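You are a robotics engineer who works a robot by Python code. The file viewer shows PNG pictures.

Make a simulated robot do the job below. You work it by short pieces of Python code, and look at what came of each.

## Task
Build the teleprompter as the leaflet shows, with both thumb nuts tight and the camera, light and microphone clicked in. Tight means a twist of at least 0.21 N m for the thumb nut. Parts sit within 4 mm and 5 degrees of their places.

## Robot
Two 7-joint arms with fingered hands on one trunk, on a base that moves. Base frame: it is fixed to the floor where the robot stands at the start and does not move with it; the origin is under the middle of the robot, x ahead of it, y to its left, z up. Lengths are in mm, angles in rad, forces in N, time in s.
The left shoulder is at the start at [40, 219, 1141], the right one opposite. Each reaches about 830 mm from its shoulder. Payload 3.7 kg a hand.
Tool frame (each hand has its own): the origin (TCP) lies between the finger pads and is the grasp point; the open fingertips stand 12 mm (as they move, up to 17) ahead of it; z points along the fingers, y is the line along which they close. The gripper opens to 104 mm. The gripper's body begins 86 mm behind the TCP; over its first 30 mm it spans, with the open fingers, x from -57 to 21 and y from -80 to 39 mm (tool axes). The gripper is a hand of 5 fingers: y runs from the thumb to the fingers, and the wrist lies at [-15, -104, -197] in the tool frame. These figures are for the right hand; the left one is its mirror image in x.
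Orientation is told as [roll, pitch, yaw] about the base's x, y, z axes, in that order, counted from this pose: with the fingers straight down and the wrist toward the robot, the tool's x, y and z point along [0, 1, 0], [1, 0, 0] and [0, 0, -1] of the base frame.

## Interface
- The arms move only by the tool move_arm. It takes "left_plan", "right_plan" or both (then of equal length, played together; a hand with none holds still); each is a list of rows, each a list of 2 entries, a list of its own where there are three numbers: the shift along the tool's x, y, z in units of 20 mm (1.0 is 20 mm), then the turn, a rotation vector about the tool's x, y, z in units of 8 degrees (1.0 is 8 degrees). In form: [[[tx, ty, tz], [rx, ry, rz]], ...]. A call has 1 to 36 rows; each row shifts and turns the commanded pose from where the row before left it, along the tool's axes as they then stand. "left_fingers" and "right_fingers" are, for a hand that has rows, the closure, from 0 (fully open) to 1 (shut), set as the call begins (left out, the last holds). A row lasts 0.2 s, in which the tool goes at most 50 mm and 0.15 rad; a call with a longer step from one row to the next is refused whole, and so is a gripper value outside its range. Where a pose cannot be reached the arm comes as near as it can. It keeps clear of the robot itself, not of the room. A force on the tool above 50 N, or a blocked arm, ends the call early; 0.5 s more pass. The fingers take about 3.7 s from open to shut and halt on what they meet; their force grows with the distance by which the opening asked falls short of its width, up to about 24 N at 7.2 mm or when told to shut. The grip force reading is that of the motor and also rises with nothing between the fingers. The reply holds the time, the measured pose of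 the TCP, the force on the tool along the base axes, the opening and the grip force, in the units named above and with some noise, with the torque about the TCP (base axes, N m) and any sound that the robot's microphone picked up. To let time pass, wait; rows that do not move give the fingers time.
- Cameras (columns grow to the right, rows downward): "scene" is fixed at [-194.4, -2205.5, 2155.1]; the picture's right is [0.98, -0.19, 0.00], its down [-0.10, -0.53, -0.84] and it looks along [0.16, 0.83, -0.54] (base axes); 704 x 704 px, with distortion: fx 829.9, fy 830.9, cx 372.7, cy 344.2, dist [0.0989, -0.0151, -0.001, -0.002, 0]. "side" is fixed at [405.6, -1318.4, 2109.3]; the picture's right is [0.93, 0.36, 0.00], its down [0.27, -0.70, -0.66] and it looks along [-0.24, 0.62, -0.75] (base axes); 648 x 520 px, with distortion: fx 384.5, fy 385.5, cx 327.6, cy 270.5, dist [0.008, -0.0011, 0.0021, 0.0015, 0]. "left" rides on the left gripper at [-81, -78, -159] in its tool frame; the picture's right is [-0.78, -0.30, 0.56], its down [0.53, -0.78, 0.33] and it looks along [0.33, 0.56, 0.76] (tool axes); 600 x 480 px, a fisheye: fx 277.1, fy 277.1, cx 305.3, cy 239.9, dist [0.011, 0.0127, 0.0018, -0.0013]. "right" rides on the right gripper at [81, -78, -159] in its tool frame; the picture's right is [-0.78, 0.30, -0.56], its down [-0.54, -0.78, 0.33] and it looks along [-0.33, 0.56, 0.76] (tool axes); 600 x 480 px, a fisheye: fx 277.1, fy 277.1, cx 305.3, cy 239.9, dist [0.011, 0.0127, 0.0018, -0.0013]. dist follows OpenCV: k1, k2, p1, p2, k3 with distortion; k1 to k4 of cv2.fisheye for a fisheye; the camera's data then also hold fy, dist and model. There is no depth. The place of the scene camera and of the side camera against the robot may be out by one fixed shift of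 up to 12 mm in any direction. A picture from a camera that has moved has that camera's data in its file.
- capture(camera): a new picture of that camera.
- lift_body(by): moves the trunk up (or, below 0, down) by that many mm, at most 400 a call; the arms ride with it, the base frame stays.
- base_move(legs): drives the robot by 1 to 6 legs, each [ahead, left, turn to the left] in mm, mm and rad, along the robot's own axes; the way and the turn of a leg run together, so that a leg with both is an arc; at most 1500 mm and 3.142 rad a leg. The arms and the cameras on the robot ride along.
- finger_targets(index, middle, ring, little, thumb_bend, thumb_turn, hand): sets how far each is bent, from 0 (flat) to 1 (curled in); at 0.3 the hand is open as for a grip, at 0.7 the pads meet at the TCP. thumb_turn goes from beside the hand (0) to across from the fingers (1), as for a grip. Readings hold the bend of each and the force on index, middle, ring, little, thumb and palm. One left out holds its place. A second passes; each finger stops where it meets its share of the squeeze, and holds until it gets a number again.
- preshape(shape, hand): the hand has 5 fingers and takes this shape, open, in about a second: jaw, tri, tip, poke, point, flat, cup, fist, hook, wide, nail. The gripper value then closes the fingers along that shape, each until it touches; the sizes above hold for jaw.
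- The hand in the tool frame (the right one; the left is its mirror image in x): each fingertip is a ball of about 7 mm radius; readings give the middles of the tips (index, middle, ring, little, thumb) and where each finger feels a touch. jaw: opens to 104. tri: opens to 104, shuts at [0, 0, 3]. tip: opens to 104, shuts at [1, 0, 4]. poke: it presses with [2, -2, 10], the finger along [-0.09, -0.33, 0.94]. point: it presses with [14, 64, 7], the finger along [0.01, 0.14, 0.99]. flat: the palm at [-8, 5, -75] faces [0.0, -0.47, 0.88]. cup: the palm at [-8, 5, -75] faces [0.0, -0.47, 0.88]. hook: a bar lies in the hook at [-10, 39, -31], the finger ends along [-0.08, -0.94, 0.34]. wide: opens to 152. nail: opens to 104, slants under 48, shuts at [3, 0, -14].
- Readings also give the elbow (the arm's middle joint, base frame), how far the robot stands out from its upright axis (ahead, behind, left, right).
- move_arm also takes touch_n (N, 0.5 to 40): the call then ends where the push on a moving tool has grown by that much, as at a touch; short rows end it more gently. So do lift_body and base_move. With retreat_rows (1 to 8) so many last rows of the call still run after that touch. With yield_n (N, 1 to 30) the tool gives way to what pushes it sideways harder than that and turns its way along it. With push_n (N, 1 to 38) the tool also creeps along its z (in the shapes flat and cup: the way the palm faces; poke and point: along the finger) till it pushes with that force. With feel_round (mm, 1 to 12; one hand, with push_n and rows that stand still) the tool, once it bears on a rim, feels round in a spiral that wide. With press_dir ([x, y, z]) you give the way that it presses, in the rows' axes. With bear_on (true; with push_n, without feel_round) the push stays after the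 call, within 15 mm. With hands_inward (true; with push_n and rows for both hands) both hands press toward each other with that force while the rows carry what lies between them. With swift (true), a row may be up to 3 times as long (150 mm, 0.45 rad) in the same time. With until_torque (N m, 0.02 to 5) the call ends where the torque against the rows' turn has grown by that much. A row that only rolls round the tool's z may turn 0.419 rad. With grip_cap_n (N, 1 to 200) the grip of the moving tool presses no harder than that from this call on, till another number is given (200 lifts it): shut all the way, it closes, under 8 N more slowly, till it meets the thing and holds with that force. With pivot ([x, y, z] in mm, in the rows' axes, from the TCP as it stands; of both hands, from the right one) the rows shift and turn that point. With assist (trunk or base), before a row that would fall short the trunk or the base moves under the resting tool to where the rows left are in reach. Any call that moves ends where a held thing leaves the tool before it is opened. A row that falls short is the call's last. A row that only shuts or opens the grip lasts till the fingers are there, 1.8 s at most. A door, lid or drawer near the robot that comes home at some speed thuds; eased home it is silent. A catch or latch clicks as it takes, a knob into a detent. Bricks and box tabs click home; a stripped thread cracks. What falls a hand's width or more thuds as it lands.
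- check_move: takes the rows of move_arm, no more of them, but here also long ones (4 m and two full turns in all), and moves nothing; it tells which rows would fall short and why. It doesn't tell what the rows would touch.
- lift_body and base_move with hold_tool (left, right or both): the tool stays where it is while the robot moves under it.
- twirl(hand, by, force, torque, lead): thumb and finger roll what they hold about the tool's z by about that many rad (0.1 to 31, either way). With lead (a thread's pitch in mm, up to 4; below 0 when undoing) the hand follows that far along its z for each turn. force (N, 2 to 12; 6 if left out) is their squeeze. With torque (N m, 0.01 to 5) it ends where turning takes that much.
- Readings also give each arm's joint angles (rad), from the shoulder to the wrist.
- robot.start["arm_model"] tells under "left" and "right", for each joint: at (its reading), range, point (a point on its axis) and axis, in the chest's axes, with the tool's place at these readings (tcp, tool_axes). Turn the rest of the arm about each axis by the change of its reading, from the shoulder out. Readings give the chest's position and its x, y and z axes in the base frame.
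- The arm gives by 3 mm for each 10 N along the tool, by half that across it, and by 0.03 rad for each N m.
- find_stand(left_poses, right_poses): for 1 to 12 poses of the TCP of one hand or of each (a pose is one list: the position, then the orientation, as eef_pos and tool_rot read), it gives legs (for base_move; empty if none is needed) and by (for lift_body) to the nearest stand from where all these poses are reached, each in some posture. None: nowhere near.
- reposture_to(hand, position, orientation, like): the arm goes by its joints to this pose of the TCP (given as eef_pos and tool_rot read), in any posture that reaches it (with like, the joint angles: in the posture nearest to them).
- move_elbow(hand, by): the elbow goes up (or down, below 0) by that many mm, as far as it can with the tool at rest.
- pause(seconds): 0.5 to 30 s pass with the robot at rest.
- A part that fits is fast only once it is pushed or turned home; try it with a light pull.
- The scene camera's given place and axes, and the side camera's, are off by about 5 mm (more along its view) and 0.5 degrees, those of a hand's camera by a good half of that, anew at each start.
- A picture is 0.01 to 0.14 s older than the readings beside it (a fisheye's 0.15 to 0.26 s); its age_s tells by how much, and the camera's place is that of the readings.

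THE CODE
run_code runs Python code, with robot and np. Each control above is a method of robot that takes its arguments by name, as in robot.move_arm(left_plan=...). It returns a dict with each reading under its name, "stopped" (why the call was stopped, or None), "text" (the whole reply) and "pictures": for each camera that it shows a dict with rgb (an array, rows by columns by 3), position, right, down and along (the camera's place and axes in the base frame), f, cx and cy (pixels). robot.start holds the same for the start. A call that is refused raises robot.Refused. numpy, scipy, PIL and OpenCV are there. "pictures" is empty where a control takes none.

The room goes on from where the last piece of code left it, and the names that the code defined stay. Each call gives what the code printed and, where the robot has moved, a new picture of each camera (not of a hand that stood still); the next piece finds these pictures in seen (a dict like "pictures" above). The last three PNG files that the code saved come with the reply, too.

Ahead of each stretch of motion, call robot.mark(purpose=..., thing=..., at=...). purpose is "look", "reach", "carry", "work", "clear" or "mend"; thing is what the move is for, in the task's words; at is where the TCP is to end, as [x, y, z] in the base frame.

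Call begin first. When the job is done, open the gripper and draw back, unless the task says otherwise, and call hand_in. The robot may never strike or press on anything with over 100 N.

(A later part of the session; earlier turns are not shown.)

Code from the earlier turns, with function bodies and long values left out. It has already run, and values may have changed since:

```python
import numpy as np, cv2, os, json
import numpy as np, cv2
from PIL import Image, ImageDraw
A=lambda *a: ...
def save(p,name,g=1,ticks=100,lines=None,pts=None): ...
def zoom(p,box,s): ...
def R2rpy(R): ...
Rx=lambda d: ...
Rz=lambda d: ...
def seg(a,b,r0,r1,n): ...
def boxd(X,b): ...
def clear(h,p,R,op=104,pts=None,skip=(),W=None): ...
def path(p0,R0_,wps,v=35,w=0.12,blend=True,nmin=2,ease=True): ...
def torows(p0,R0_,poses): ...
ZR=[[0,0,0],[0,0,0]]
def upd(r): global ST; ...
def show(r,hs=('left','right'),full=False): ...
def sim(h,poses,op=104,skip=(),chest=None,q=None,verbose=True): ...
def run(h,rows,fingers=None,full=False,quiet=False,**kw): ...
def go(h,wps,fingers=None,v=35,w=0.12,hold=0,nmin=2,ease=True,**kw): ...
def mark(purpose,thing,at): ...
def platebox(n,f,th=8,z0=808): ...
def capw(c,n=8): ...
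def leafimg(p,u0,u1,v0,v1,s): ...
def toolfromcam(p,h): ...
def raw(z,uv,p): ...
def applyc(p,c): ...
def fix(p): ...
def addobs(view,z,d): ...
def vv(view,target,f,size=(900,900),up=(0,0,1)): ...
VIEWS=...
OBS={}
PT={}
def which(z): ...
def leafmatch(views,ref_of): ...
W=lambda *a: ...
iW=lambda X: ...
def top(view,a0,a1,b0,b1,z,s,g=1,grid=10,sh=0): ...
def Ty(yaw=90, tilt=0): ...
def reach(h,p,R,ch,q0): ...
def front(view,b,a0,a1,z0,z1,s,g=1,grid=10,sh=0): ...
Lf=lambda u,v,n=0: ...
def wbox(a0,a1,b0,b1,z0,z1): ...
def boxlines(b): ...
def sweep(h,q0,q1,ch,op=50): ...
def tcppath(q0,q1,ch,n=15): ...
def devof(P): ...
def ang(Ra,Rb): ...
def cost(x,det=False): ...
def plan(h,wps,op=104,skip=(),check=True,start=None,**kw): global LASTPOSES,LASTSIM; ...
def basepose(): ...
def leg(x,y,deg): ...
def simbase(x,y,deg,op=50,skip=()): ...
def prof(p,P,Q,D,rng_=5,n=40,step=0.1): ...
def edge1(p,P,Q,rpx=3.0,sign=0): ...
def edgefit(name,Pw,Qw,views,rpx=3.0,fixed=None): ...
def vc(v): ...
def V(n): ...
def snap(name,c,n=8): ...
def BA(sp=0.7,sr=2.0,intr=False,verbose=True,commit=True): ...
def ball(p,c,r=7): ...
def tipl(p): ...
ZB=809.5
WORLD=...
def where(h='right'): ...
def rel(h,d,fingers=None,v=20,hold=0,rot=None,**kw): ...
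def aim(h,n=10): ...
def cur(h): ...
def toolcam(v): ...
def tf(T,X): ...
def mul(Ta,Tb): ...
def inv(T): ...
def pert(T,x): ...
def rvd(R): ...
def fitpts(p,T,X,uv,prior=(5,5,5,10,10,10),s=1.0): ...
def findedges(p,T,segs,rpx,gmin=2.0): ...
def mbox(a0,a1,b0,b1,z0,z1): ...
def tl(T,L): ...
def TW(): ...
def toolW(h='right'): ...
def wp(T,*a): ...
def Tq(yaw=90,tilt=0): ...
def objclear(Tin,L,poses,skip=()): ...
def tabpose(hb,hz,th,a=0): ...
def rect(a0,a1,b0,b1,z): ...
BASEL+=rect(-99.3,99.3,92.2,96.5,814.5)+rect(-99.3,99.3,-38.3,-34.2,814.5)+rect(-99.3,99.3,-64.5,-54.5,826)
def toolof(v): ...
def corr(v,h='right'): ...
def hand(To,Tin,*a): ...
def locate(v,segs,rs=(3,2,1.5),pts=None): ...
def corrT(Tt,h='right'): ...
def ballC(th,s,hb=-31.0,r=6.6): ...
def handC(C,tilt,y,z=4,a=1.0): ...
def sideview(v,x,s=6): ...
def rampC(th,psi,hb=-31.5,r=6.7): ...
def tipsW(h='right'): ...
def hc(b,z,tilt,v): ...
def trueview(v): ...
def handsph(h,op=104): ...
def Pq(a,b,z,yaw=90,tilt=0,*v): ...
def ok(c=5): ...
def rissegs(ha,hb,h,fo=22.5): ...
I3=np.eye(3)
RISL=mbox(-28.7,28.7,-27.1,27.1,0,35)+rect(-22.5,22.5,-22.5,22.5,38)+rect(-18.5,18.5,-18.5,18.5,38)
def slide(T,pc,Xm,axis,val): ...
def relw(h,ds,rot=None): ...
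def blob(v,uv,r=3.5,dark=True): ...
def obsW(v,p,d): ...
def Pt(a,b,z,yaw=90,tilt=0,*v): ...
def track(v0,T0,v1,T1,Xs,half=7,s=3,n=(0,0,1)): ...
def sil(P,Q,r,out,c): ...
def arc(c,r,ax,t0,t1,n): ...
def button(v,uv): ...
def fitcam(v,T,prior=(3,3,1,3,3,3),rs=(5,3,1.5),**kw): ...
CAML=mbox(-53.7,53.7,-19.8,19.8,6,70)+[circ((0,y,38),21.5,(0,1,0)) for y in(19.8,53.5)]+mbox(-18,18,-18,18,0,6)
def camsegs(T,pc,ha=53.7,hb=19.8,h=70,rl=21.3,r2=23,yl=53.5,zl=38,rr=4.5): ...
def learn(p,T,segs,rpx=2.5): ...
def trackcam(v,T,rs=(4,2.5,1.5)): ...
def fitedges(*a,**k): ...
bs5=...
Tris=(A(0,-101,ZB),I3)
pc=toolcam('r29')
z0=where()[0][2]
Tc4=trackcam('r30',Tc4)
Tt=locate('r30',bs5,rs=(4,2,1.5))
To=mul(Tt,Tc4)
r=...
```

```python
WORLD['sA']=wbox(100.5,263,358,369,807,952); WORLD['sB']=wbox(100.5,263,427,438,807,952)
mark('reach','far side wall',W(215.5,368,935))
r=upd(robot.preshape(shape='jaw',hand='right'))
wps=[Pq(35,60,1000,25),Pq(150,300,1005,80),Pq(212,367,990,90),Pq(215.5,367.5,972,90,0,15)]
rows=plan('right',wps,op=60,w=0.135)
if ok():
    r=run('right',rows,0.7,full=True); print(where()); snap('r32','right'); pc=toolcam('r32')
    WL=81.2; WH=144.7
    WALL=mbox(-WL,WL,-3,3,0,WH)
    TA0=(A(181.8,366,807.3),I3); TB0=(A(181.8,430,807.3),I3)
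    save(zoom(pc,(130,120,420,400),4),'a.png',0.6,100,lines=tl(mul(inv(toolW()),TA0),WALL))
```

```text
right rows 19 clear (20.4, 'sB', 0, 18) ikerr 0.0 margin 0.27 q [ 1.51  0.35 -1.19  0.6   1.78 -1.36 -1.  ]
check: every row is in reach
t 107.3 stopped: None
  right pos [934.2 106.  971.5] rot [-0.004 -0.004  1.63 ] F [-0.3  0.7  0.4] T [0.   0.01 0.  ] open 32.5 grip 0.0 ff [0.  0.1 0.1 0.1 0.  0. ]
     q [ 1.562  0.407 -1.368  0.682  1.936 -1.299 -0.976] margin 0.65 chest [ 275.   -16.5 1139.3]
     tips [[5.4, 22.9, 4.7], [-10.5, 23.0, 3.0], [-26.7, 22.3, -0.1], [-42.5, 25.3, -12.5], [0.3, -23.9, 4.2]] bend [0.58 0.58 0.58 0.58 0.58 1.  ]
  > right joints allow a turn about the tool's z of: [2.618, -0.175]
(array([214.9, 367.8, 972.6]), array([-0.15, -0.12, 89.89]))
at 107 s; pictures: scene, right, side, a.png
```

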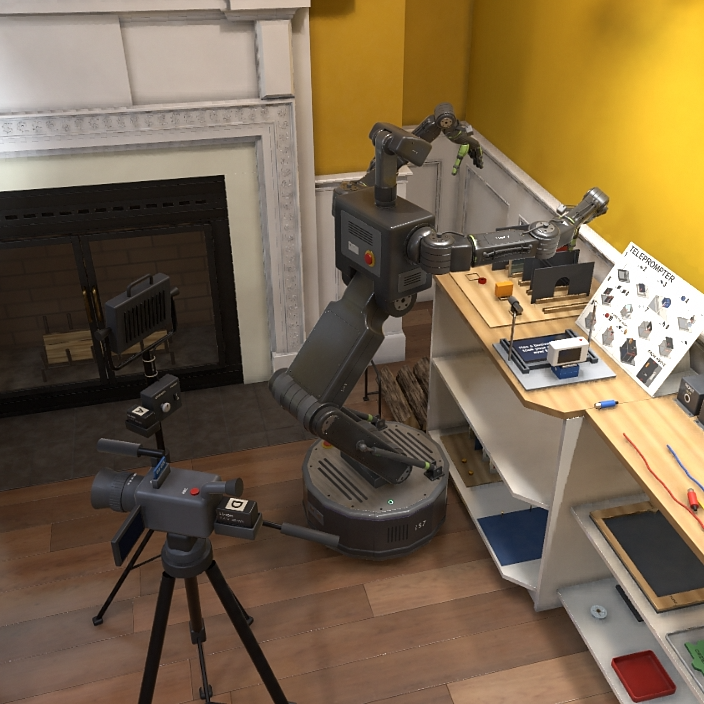

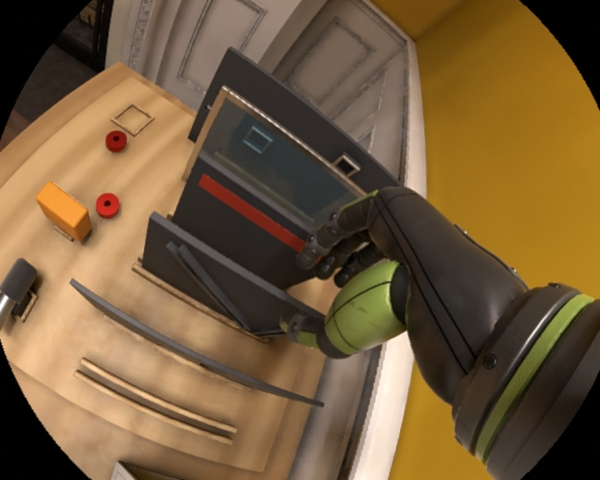

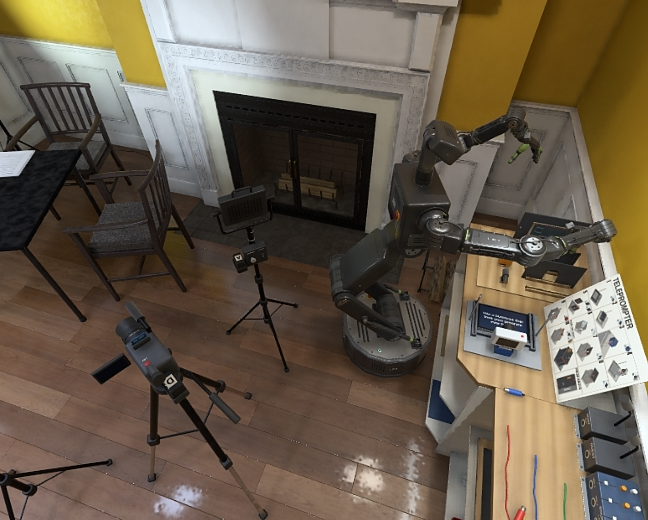

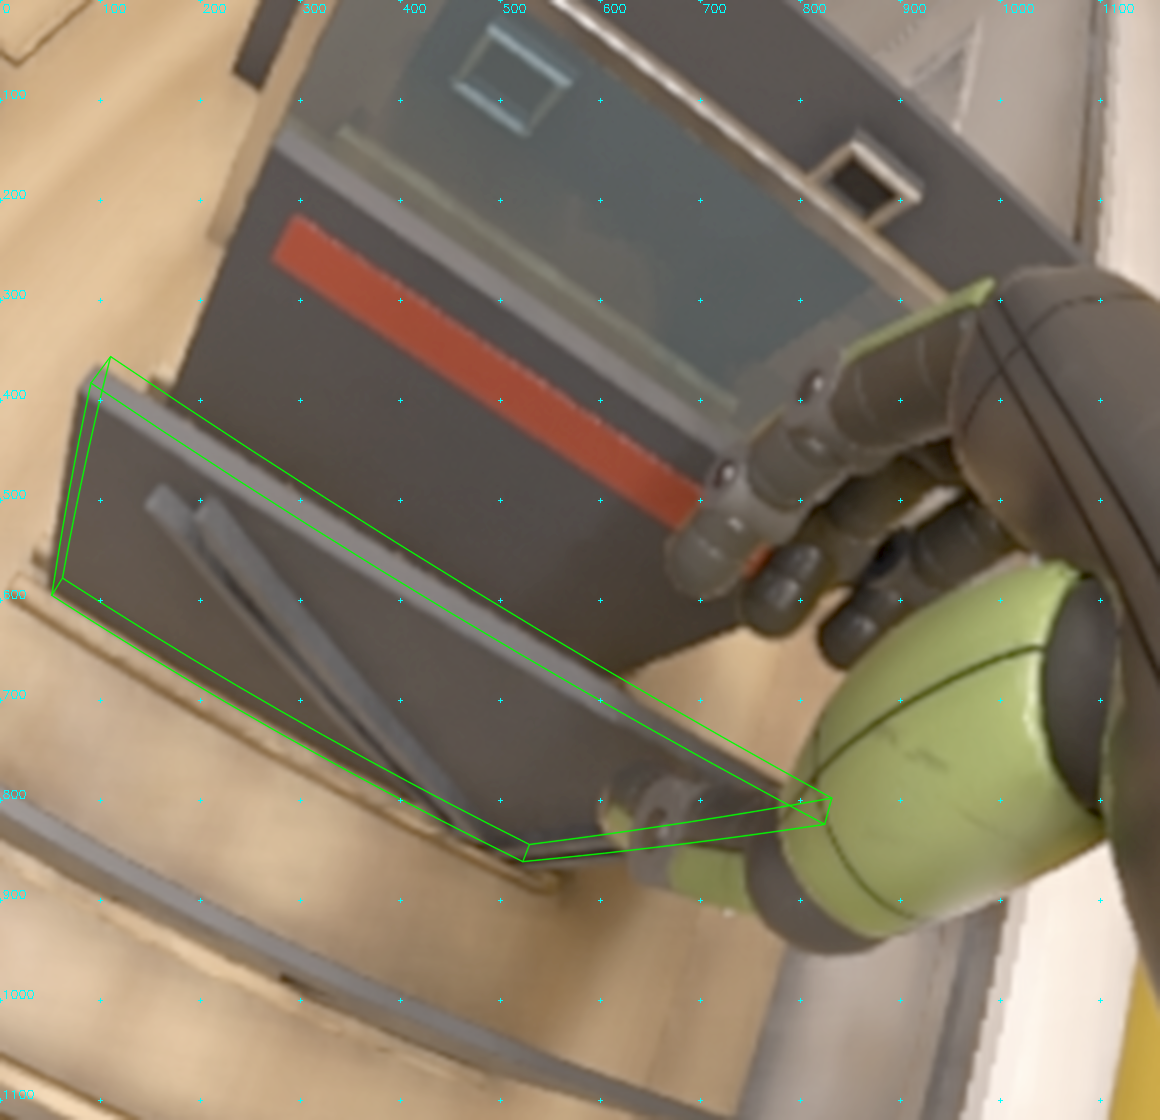

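```python
z=zoom(pc,(130,120,420,400),4)
addobs('r32',z,{'stripe_n':(298,212),'stripe_nb':(271,257)})
OBS['nut1']['r32']=blob('r32',(116.5,139),3.5); OBS['nut2']['r32']=blob('r32',(108,204.5),3.5)
BA(sp=1.0,sr=2.0,verbose=False); Tt=toolof('r32'); print(Tt[0],np.degrees(R2rpy(Tt[1])),iW(VIEWS['r32']['tool'][0]),iW(VIEWS['r32']['read'][0]))
edgefit('sA top inner edge',(110,363,952),(180,363,952),['r32','r6','r7','r8','l1','l2'],2.5)
edgefit('sA top outer edge',(110,369,952),(180,369,952),['r32','r6','r7','l1','l2'],2.5)
edgefit('sB top outer edge',(110,427,952),(180,427,952),['r32','r6','r7','l1','l2'],2)
edgefit('sB top inner edge',(110,433,952),(180,433,952),['r32','r6','l1','l2'],2)
save(np.hstack([top(v,70,280,290,450,951,3.5,0.6,sh=1) for v in ['r32','l1']]),'a.png',1,0)
```

```text
cost 100.2 intr [ 0. -0.  0.  0.  0. -0.] [0.01 0.01 0.01 0.01 0.01 0.01]
right [-3.53  1.08  1.7   2.45 -0.44 -0.98] +- [0.72 0.66 0.78 1.44 1.23 1.29]
left [ 0.27  1.12  4.36 -2.14  2.76  0.1 ] +- [1.11 1.09 1.21 1.93 2.01 1.76]
[215.945 368.69  972.583] [-0.147 -0.076 89.836] [214.89  367.855 972.081] [216.333 367.885 971.5  ]
sA top inner edge [145.  363.6 950.4] res [ 1.4 -0.5 -0.6 -0.5  0.1 -1.6] | 
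sA top outer edge [145.  368.2 952.4] res [ 0.7 -0.2 -0.4 -0.6 -0.3] | 
sB top outer edge [145.  426.1 952.3] res [ 0.3 -0.1 -0.  -0.4  0.1] | 
sB top inner edge [145.  433.2 952.1] res [ 1.  -0.2 -1.8  0.5] |
at 107 s; pictures: a.png
```

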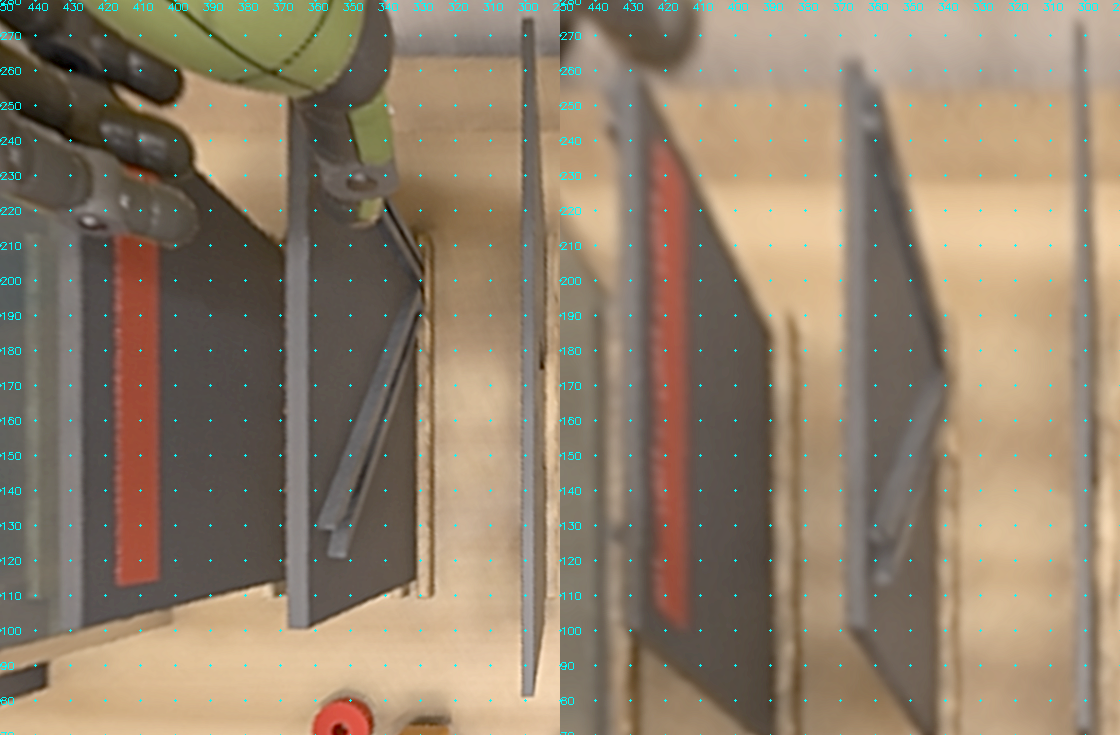

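```python
CO=corrT(Tt); CO=(CO[0],I3); TA0=(A(181.8,364.9,807.3),I3)
r=go('right',[Pt(215.6,366.1,935,90)],v=16); print(where())
r=run('right',[ZR]*3,1.0,full=True); print(where())
snap('r33','right'); pc=toolcam('r33'); Tt=toolW(); Tt=(Tt[0]-CO[0],Tt[1]); TA1=mul(inv(Tt),TA0)
wsegs=[((-WL,-3,20),(-WL,-3,WH-4)),((-WL+2,-3,WH),(15,-3,WH)),((-WL+2,3,WH),(10,3,WH)),((-WL,-1.5,WH),(-WL,1.5,WH))]
TA1=fitedges(pc,TA1,wsegs,prior=(1,1,0.7,.3,.3,.5),rs=(3,1.5))
if r['right_grip_force']>15:
    mark('carry','far side wall',W(215,366,965))
    r=rel('right',(-2,0,30),v=12,hold=3,full=True); print(where()); snap('r34','right'); pc=toolcam('r34')
    save(zoom(pc,(130,160,400,380),4),'a.png',0.6,100,lines=tl(TA1,WALL))
```

```text
t 108.6 stopped: None
  right pos [932.4 103.  935.2] rot [0.    0.007 1.633] F [ 0.   0.  -0.4] T [-0.01 -0.01  0.  ] open 32.5 grip 0.1 ff [0. 0. 0. 0. 0. 0.]
     q [ 1.496  0.417 -1.36   0.698  1.915 -1.258 -0.997] margin 0.66 chest [ 275.1  -16.4 1139.3]
  > right joints allow a turn about the tool's z of: [2.618, -0.175]
(array([214.6, 365.1, 935.2]), array([ 0.05,  0.47, 90.04]))
t 111.2 stopped: None
  right pos [932.6 102.7 935.6] rot [0.    0.006 1.635] F [ 1.4 -0.5 -0.1] T [-0.04 -0.07  0.1 ] open 0.0 grip 24.1 ff [13.5  4.5  2.1  3.1 23.6  0. ]
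     q [ 1.497  0.415 -1.36   0.698  1.913 -1.26  -1.   ] margin 0.66 chest [ 275.1  -16.6 1139.3]
     tips [[10.1, 5.2, 4.1], [-10.7, 5.8, 3.3], [-26.6, 5.0, 0.1], [-42.1, 5.0, -11.9], [1.2, -9.8, 3.6]] bend [0.7  0.71 0.71 0.71 0.69 1.  ]
  > left_mean force: [0.01, -0.05, 0.19]
  > right_mean force: [0.05, -0.07, 0.07]
  > right_touch: [[10.4, 0.9, 4.4], [-11.0, 1.5, 2.7], [-26.8, 1.2, 0.0], [-42.3, 0.1, -11.0], [0.8, -4.5, 2.4]]
  > right joints allow a turn about the tool's z of: [2.618, -0.175]
(array([214.6, 365.1, 935.2]), array([-0.03,  0.46, 90.19]))
edgefit dx [ 0.9  -0.43 -0.22  0.65 -0.46 -0.59] sd [0.48 0.85 0.69 0.34 0.24 0.29] n 29 rms 0.35 per seg [-0.1, 0.0, 0.1, 0.1]
t 112.8 stopped: None
  right pos [931.  101.8 966.9] rot [-0.004 -0.001  1.636] F [-0.1  0.1 -1.6] T [-0.01 -0.05 -0.02] open 0.0 grip 23.3 ff [14.7  4.3  1.7  0.8 21.5  0. ]
     q [ 1.546  0.438 -1.377  0.742  1.936 -1.281 -0.96 ] margin 0.71 chest [ 274.9  -16.1 1140.9]
     tips [[7.8, 7.4, 4.4], [-10.7, 5.8, 3.3], [-28.1, 5.6, -0.8], [-42.1, 2.1, -12.2], [1.1, -8.6, 3.7]] bend [0.69 0.71 0.71 0.72 0.7  1.  ]
  > left_mean force: [-0.29, 0.28, -0.01]
  > right_mean force: [-0.43, -0.25, -1.72]
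  > right_touch: [[7.5, 3.2, 5.1], [-11.7, 1.4, 2.6], [-27.0, -0.8, -1.0], [-41.1, -2.1, -12.6], [0.5, -4.3, 3.0]]
  > right joints allow a turn about the tool's z of: [2.618, -0.175]
(array([212.4, 364.6, 964.9]), array([-0.19,  0.02, 90.25]))
at 113 s; pictures: scene, right, side, a.png
```

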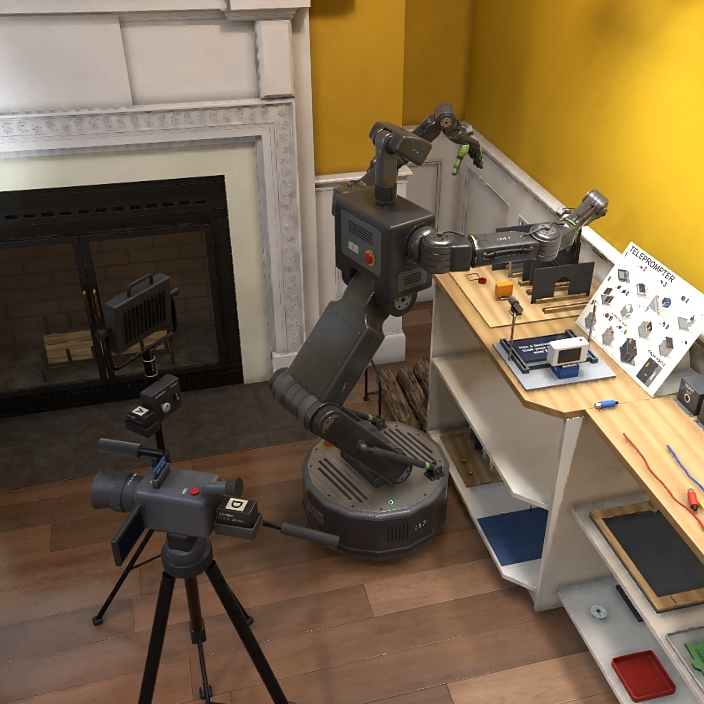

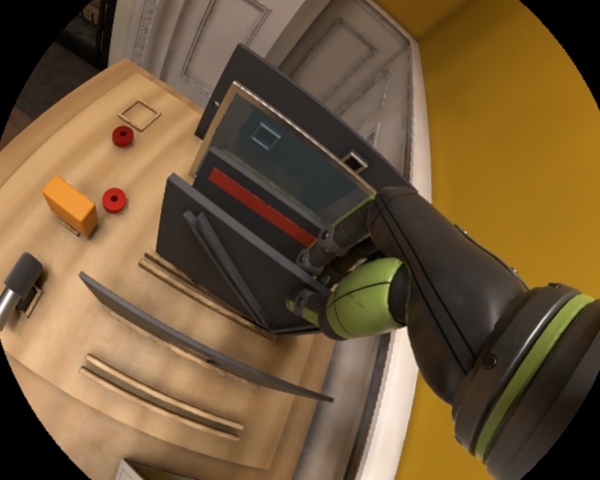

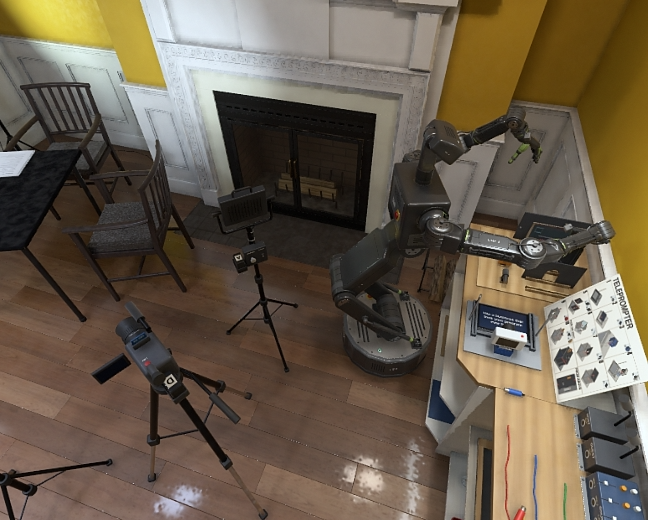

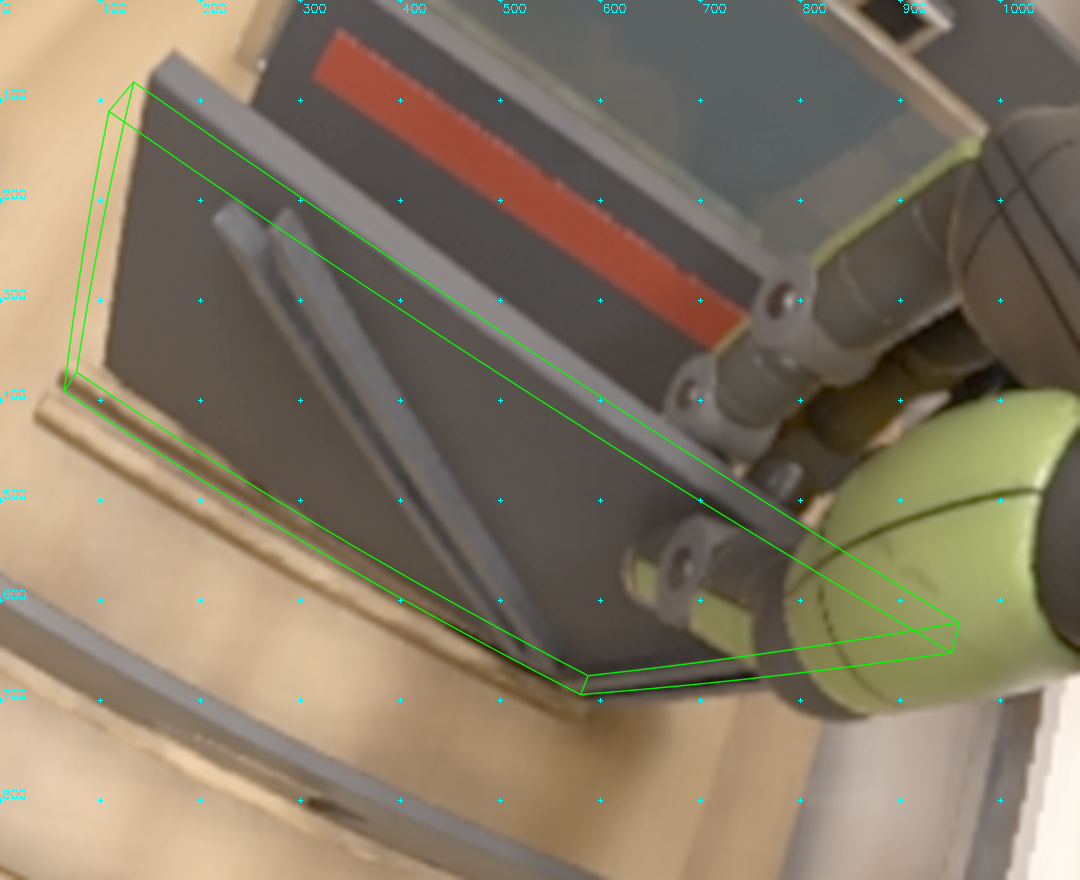

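```python
z=zoom(pc,(130,160,400,380),4)
TA2=fitpts(z,TA1,[(-WL,-3,WH),(-WL,3,WH),(-WL,-3,0)],[(150,76),(175,49),(104,367)],prior=(5,5,2,3,3,8))
wsegs=[((-WL,-3,4),(-WL,-3,WH-4)),((-WL+2,-3,WH),(15,-3,WH)),((-WL+2,3,WH),(10,3,WH)),((-WL,-1.5,WH),(-WL,1.5,WH)),((-WL+3,-3,0),(50,-3,0))]
def gripped(Tref,s=(0.8,1.0,0.8)):
    g=tf(inv(Tref),(0,-1,3)); return lambda T:(tf(T,g)-A(0,-1,3))/A(s)
TA2=fitedges(pc,TA2,wsegs,prior=(10,10,10,5,5,8),rs=(5,3,1.5),extra=gripped(TA1))
To=mul(toolW(),TA2); print(To[0],rvd(To[1]))
save(z,'a.png',0.6,0,lines=tl(TA2,WALL))
WORLD.pop('sA'); CO=(np.zeros(3),I3)
def wallpose(a,b,z,pitch=0,yaw=-90): return (A(a,b,z),Rx(pitch)@Rz(yaw))   # pitch>0: the front end is higher
wps=[hand(wallpose(160,364,890,0,-3),TA2),hand(wallpose(110,362,958,0,-3),TA2),hand(wallpose(62,270,965,0,-35),TA2),hand(wallpose(65,130,940,0,-75),TA2),hand(wallpose(92,25,880,0,-90),TA2),hand(wallpose(108,14,838,2.5),TA2,18)]
rows=plan('right',wps,op=6,v=30,w=0.12); m=objclear(TA2,WALL,LASTPOSES)
if ok(3) and m>5:
    mark('carry','far side wall',W(110,-24,937)); r=run('right',rows+[ZR]*2,full=True); print(where()); snap('r35','right'); pc=toolcam('r35')
    save(zoom(pc,(100,130,400,400),4),'b.png',0.7,100,lines=tl(TA2,WALL)+tl(inv(toolW()),BASEL))
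```

```text
dx [ 5.18  6.63  0.4   0.97 -1.71 -3.63] res [-0.3 -0.4  0.3  0.4 -0.1  0. ]
edgefit dx [-0.44 -1.62 -1.45 -0.53 -0.21 -1.  ] sd [0.31 0.25 0.74 0.11 0.2  0.14] n 70 rms 0.23 per seg [-0.0, 0.1, -0.1, -0.1, -0.0]
[184.563 369.065 835.84 ] [ 1.572 -2.476 -5.183]
right rows 25 clear (3.1, 'rod2', 1, 23) ikerr 0.0 margin 0.47 q [ 1.45  1.72 -1.4   1.92  1.36 -1.03  0.57]
check: every row is in reach
object clear {'table': (31.0, 24), 'mat': (32.9, 0), 'back': (25.0, 7), 'rod2': (12.3, 24), 'cross': (11.0, 24), 'railF': (10.5, 24), 'rimF': (27.8, 24), 'tablet': (20.7, 24), 'base': (25.0, 24)}
t 119.1 stopped: None
  right pos [ 851.9 -293.   963.4] rot [0.08  0.027 0.158] F [-1.4 -0.3 -1.1] T [-0.02  0.02  0.  ] open 0.0 grip 24.0 ff [15.2  4.7  2.1  1.5 23.4  0. ]
     q [ 1.658  1.707 -1.557  1.918  1.344 -1.091  0.569] margin 0.6 chest [ 272.8  -19.3 1136.5]
     tips [[7.9, 6.1, 3.5], [-10.7, 5.8, 3.3], [-26.1, 5.6, 0.0], [-42.1, 2.1, -12.2], [0.3, -9.5, 2.4]] bend [0.7  0.7  0.71 0.71 0.7  1.  ]
  > left_mean force: [0.13, -0.12, 0.09]
  > right_mean force: [-0.16, -0.08, -1.4]
  > right_touch: [[7.9, 2.4, 4.1], [-10.6, 0.6, 2.7], [-26.7, -0.1, -0.6], [-42.5, -2.1, -11.9], [-1.1, -4.0, 2.9]]
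  > right joints allow a turn about the tool's z of: [2.793, -2.967]
(array([110.2, -24.9, 964.8]), array([4.66, 1.54, 5.46]))
at 119 s; pictures: scene, right, side, a.png, b.png
```

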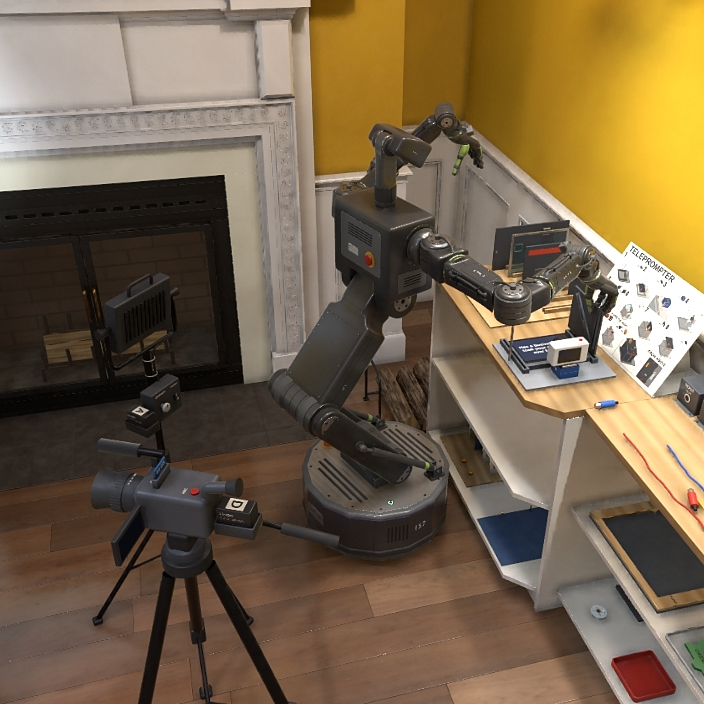

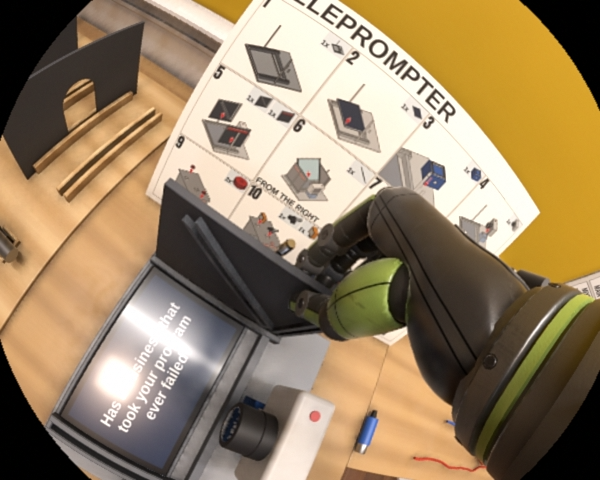

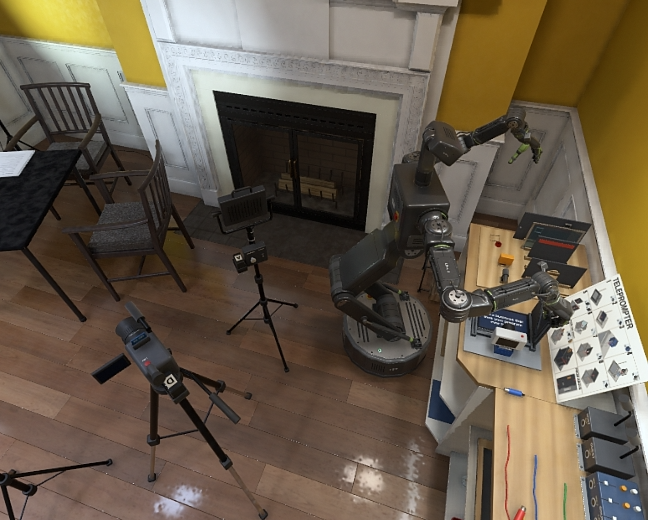

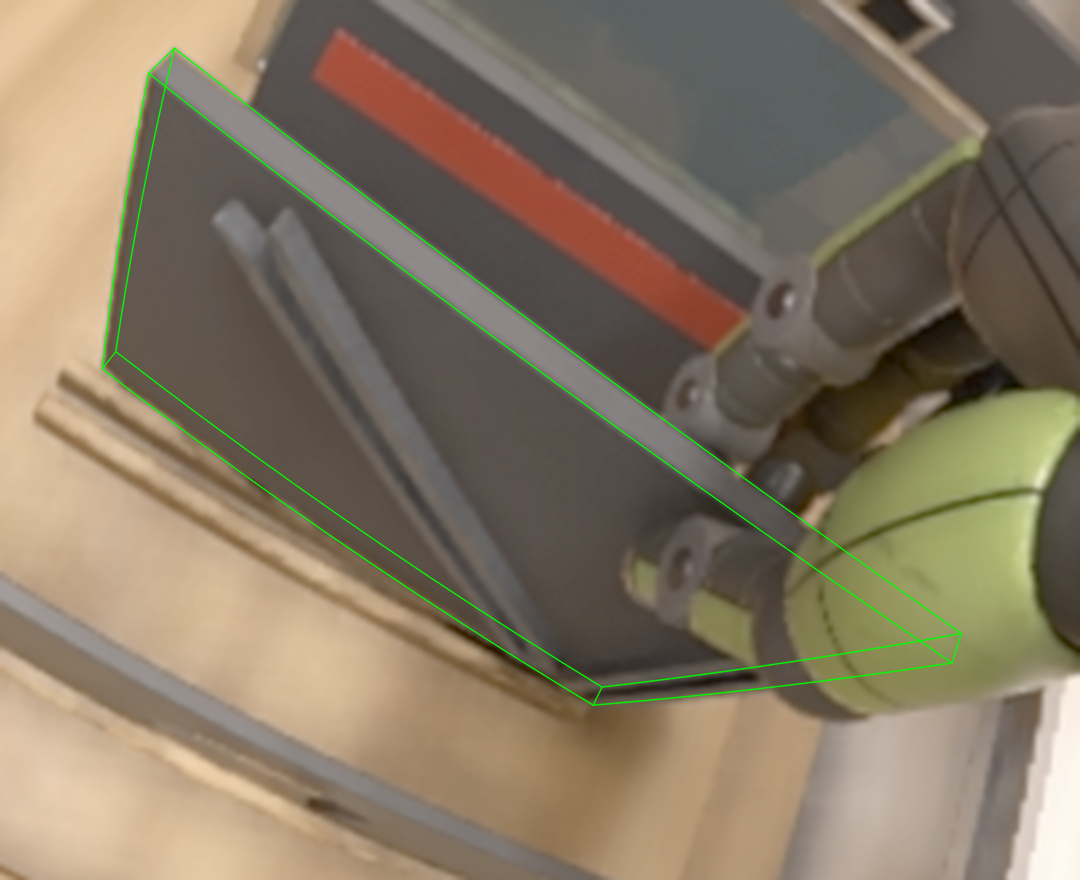

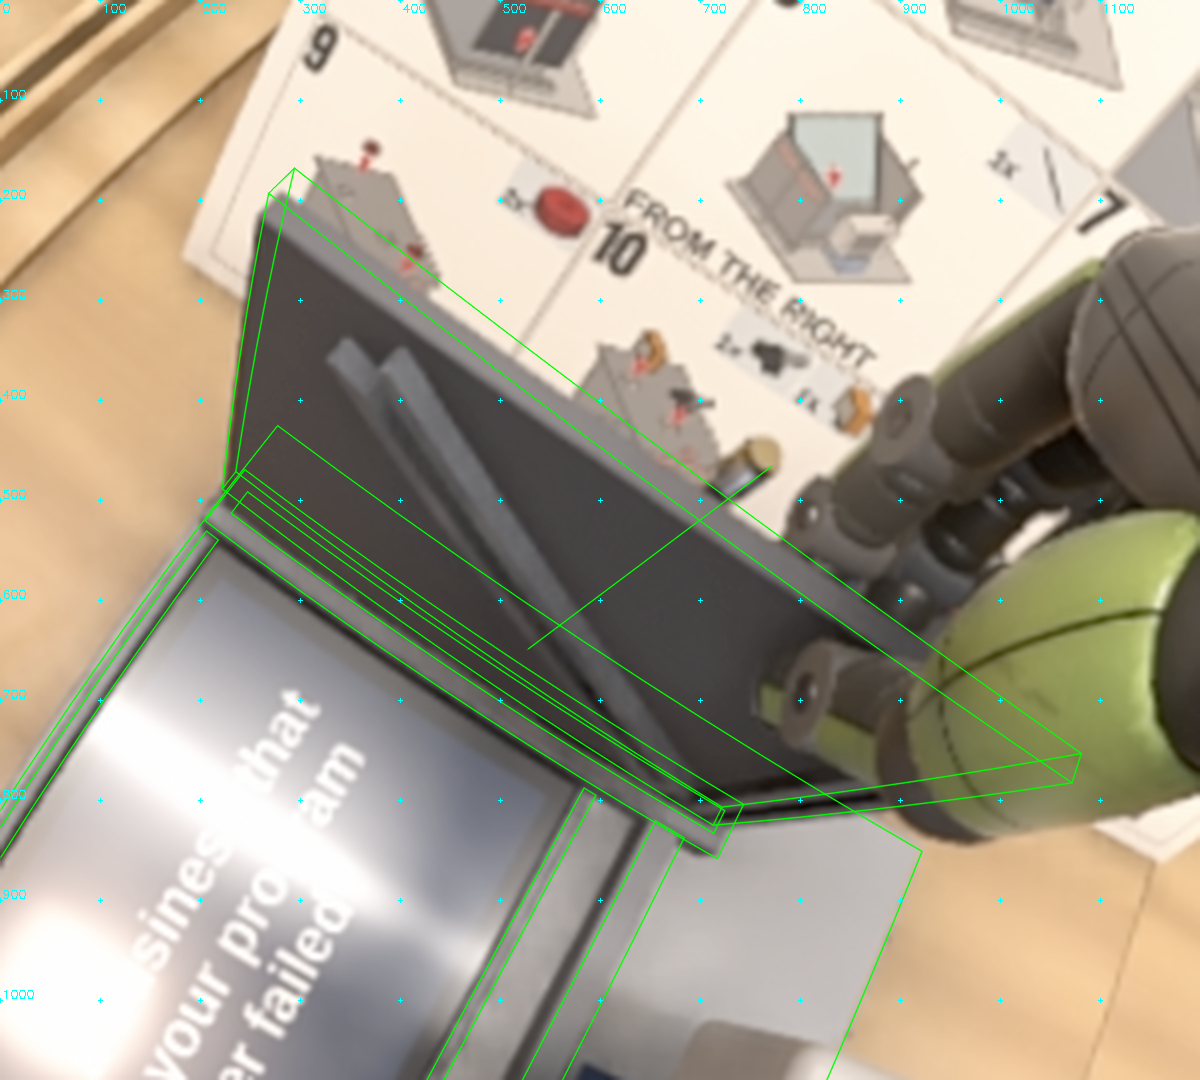

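```python
z=zoom(pc,(100,130,400,400),4)
p34=toolcam('r34'); 
# learn the rear edge (guide) from the earlier picture
WS=wsegs+learn(p34,TA2,[((WL-5,-9,25),(WL-5,-9,85))],4)
TA3=fitedges(pc,TA2,WS,prior=(10,10,10,5,5,8),rs=(7,4,2.5,1.5),extra=gripped(TA1))
bs6=[((139.3,-145,ZB),(139.3,-125,ZB)),((70,-148.6,ZB),(135,-148.6,ZB)),((-135,100,ZB),(90,100,ZB)),((99.3,-50,824),(99.3,90,824)),((-117.8,30,824),(-117.8,94,824),'d'),((-139.3,60,ZB),(-139.3,97,ZB))]
Tt=locate('r35',bs6,rs=(2.5,1.5),pts=[(A(127.3,0.4,972.8),raw(z,(762,455),pc)),(iW(PT['leaf_bl']),raw(z,(181,257),pc)),(iW(PT['leaf_br']),raw(z,(1160,862),pc))]); print(Tt[0]-toolW()[0])
To=mul(Tt,TA3); CRN=[(-WL,0,0),(WL,0,0),(-WL,0,WH),(WL,0,WH)]; print(To[0],rvd(To[1]@Rz(90))); print(tf(To,CRN))
save(zoom(pc,(30,150,400,480),3),'a.png',0.7,0,lines=tl(TA3,WS)+tl(inv(Tt),bs6))
save(zoom(pc,(130,240,320,360),6),'b.png',0.5,0,lines=tl(TA3,[[(-WL,-3,10),(-WL,-3,0),(-WL+10,-3,0)],[(WL,-3,10),(WL,-3,0),(WL-10,-3,0)]])+tl(inv(Tt),[[(105.5,-20,824),(105.5,0,824)],[(99.3,-20,824),(99.3,0,824)]]))
snap('s4','scene',6); snap('d4','side',6); Lw=tl(mul(TW(),To),WALL)+tl(TW(),BASEL[4:6])
a=zoom(V('d4'),(515,290,565,360),12); save(a,'t1.png',0.6,0,lines=Lw); b=zoom(V('s4'),(560,280,615,372),9); save(b,'t2.png',0.6,0,lines=Lw)
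def hcat(fs,name):
    ims=[np.array(Image.open(f)) for f in fs]; h=max(i.shape[0] for i in ims); Image.fromarray(np.hstack([np.pad(i,((0,h-i.shape[0]),(0,0),(0,0))) for i in ims])).save(name)
    for f in fs: os.remove(f)
hcat(['t1.png','t2.png'],'c.png')
```

```text
edgefit dx [ 3.03 -1.95 -1.06 -0.42 -1.2   1.07] sd [0.31 0.21 0.67 0.1  0.22 0.14] n 73 rms 0.31 per seg [0.0, 0.0, -0.0, -0.4, 0.0, -0.8, -1.0, 1.0, 0.9]
edgefit dx [ 0.75  1.92  1.28  0.61 -0.29 -0.41] sd [0.29 0.41 0.39 0.14 0.09 0.08] n 53 rms 0.25 per seg [0.1, -0.1, -0.1, 0.2]
[-1.813 -1.015  1.242]
[105.46   10.455 838.728] [1.416 0.149 0.552]
[[104.68   91.626 840.735]
 [106.24  -70.717 836.72 ]
 [105.074  88.053 985.39 ]
 [106.634 -74.29  981.376]]
at 119 s; pictures: a.png, b.png, c.png
```

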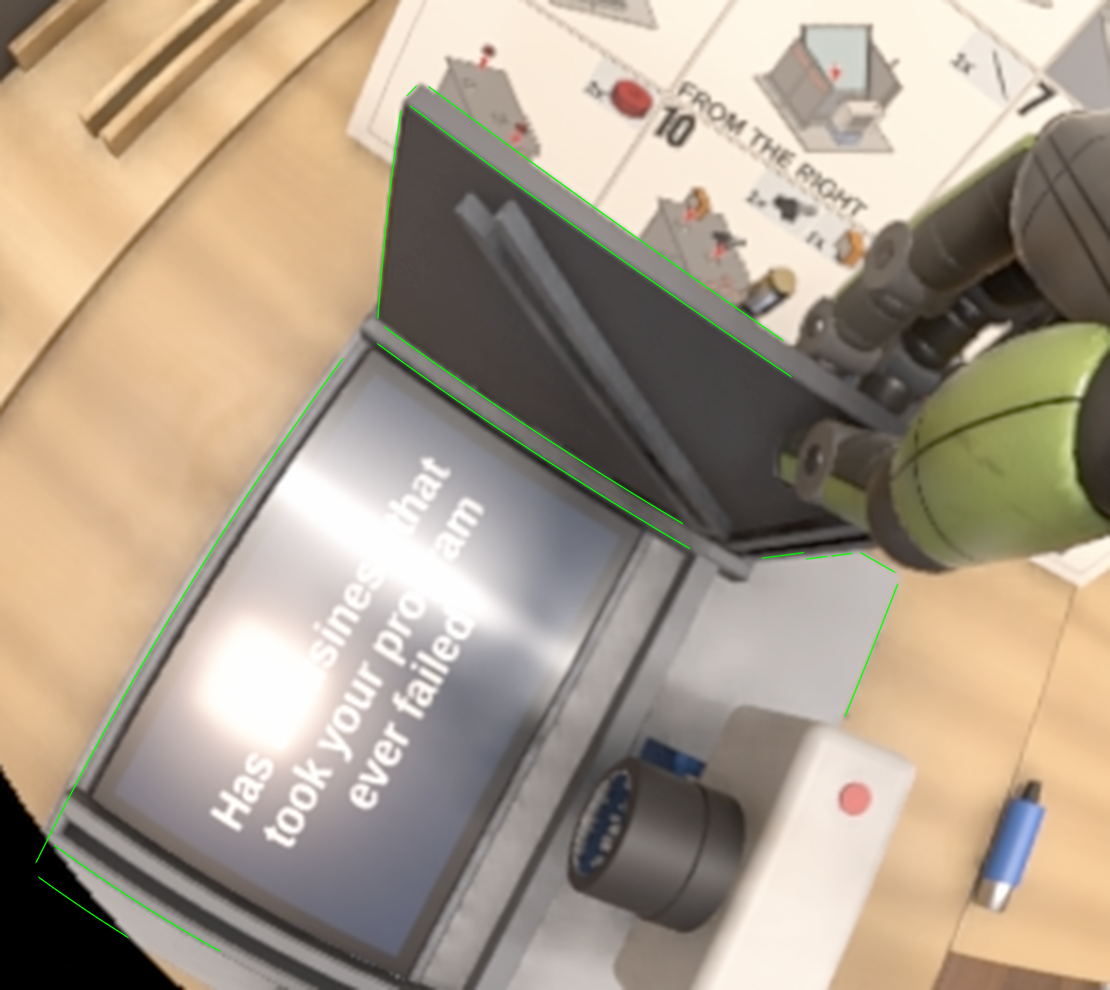

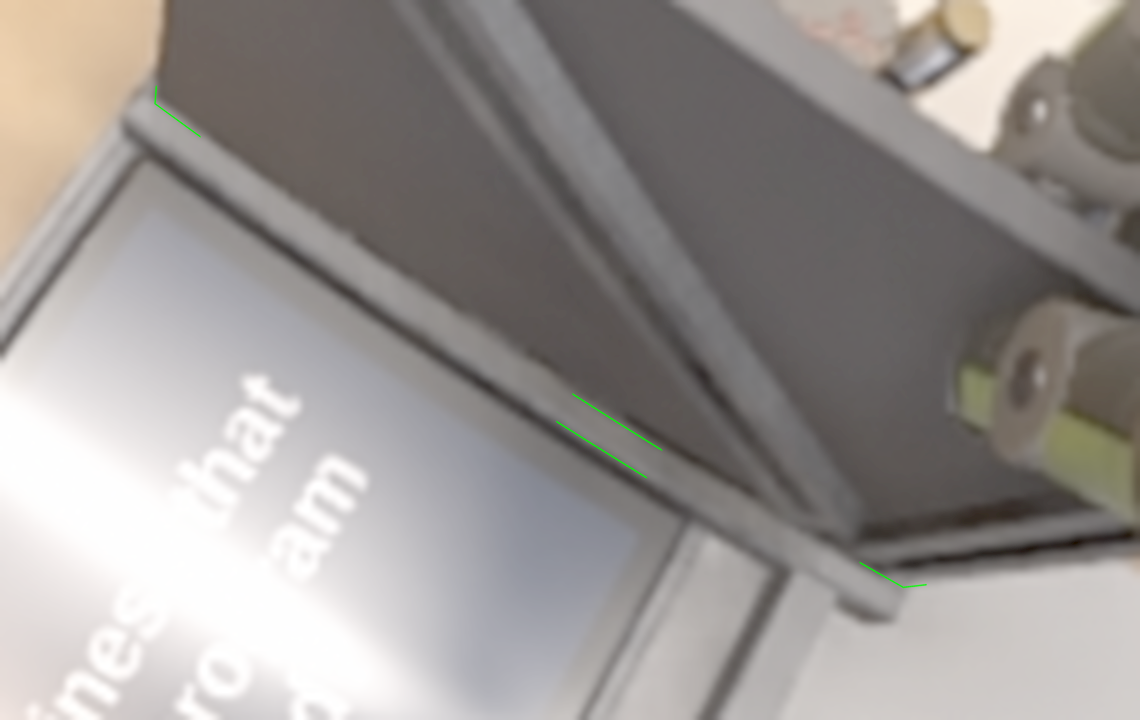

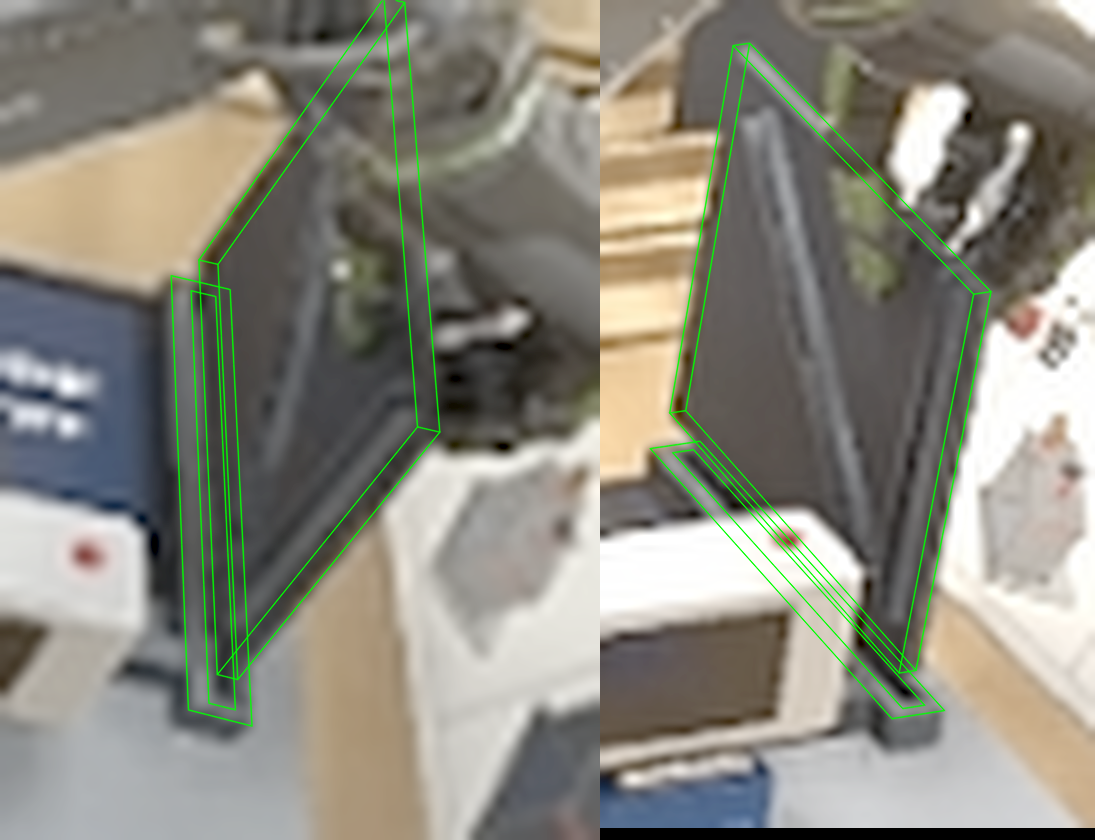

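```python
CO=corrT(Tt)
def wallrear(a,b,z,pitch): R=Rx(pitch)@Rz(-90); return (A(a,b,z)-R@A(WL,0,0),R)
wps=[hand(wallrear(109.4,-70,830,2.5),TA3,5),hand(wallrear(109.4,-70,820,2.5),TA3,2.5)]
r=go('right',wps,w=0.03,touch_n=2.5); print(where())
def lookwall(v,Tin,segs,bs,Tref,name='a.png',box=(130,240,320,360),s=6,pts=None):
    snap(v,'right'); pc=toolcam(v)
    T=fitedges(pc,Tin,segs,prior=(3,3,3,2,2,3),rs=(4,2.5,1.5),extra=gripped(Tref))
    Tt=locate(v,bs,rs=(3,2,1.5),pts=pts); To=mul(Tt,T); print(Tt[0]-toolW()[0],To[0],rvd(To[1]@Rz(90))); print(tf(To,CRN))
    return T,Tt,To,pc
TA4,Tt,To,pc=lookwall('r36',TA3,WS[:4]+WS[5:],bs6,TA1)
save(zoom(pc,(130,160,340,370),5),'a.png',0.5,0,lines=tl(TA4,[[(-WL,-3,10),(-WL,-3,0),(-WL+10,-3,0)],[(WL,-3,10),(WL,-3,0),(WL-10,-3,0)]])+tl(inv(Tt),[[(105.5,-20,824),(105.5,0,824)],[(99.3,-20,824),(99.3,0,824)]]))
```

```text
t 120.9 stopped: None
  right pos [ 855.9 -293.4  950.6] rot [0.101 0.022 0.151] F [ 0.4  0.7 -1.2] T [-0.05  0.    0.  ] open 0.0 grip 23.7 ff [15.4  4.7  2.1  0.8 23.1  0. ]
     q [ 1.63   1.709 -1.585  1.902  1.344 -1.025  0.571] margin 0.61 chest [ 272.7  -19.4 1136.5]
  > right_touch: [[7.4, 1.9, 3.8], [-11.5, 0.7, 2.9], [-28.0, -0.9, -1.1], [-40.2, -1.2, -12.3], [-0.4, -3.7, 3.1]]
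  > right joints allow a turn about the tool's z of: [2.793, -2.967]
(array([113.4, -26.5, 949. ]), array([5.76, 1.35, 5.13]))
edgefit dx [ 2.27 -2.55 -0.55 -1.41 -0.88 -0.63] sd [0.34 0.59 0.76 0.33 0.25 0.17] n 56 rms 0.28 per seg [-0.0, -0.0, -0.0, -0.0, -0.6, -0.9, 1.0, 1.0]
edgefit dx [-2.3  -0.09  2.26  0.07  0.15 -0.18] sd [0.71 0.55 0.5  0.21 0.23 0.09] n 51 rms 0.16 per seg [0.1, -0.0, -0.0, 0.7]
[-0.031  2.07   2.473] [107.152  11.04  824.004] [ 1.163  1.948 -0.123]
[[107.354  92.223 825.649]
 [106.95  -70.143 822.36 ]
 [112.27   89.281 970.236]
 [111.867 -73.085 966.946]]
at 121 s; pictures: scene, right, side, a.png
```

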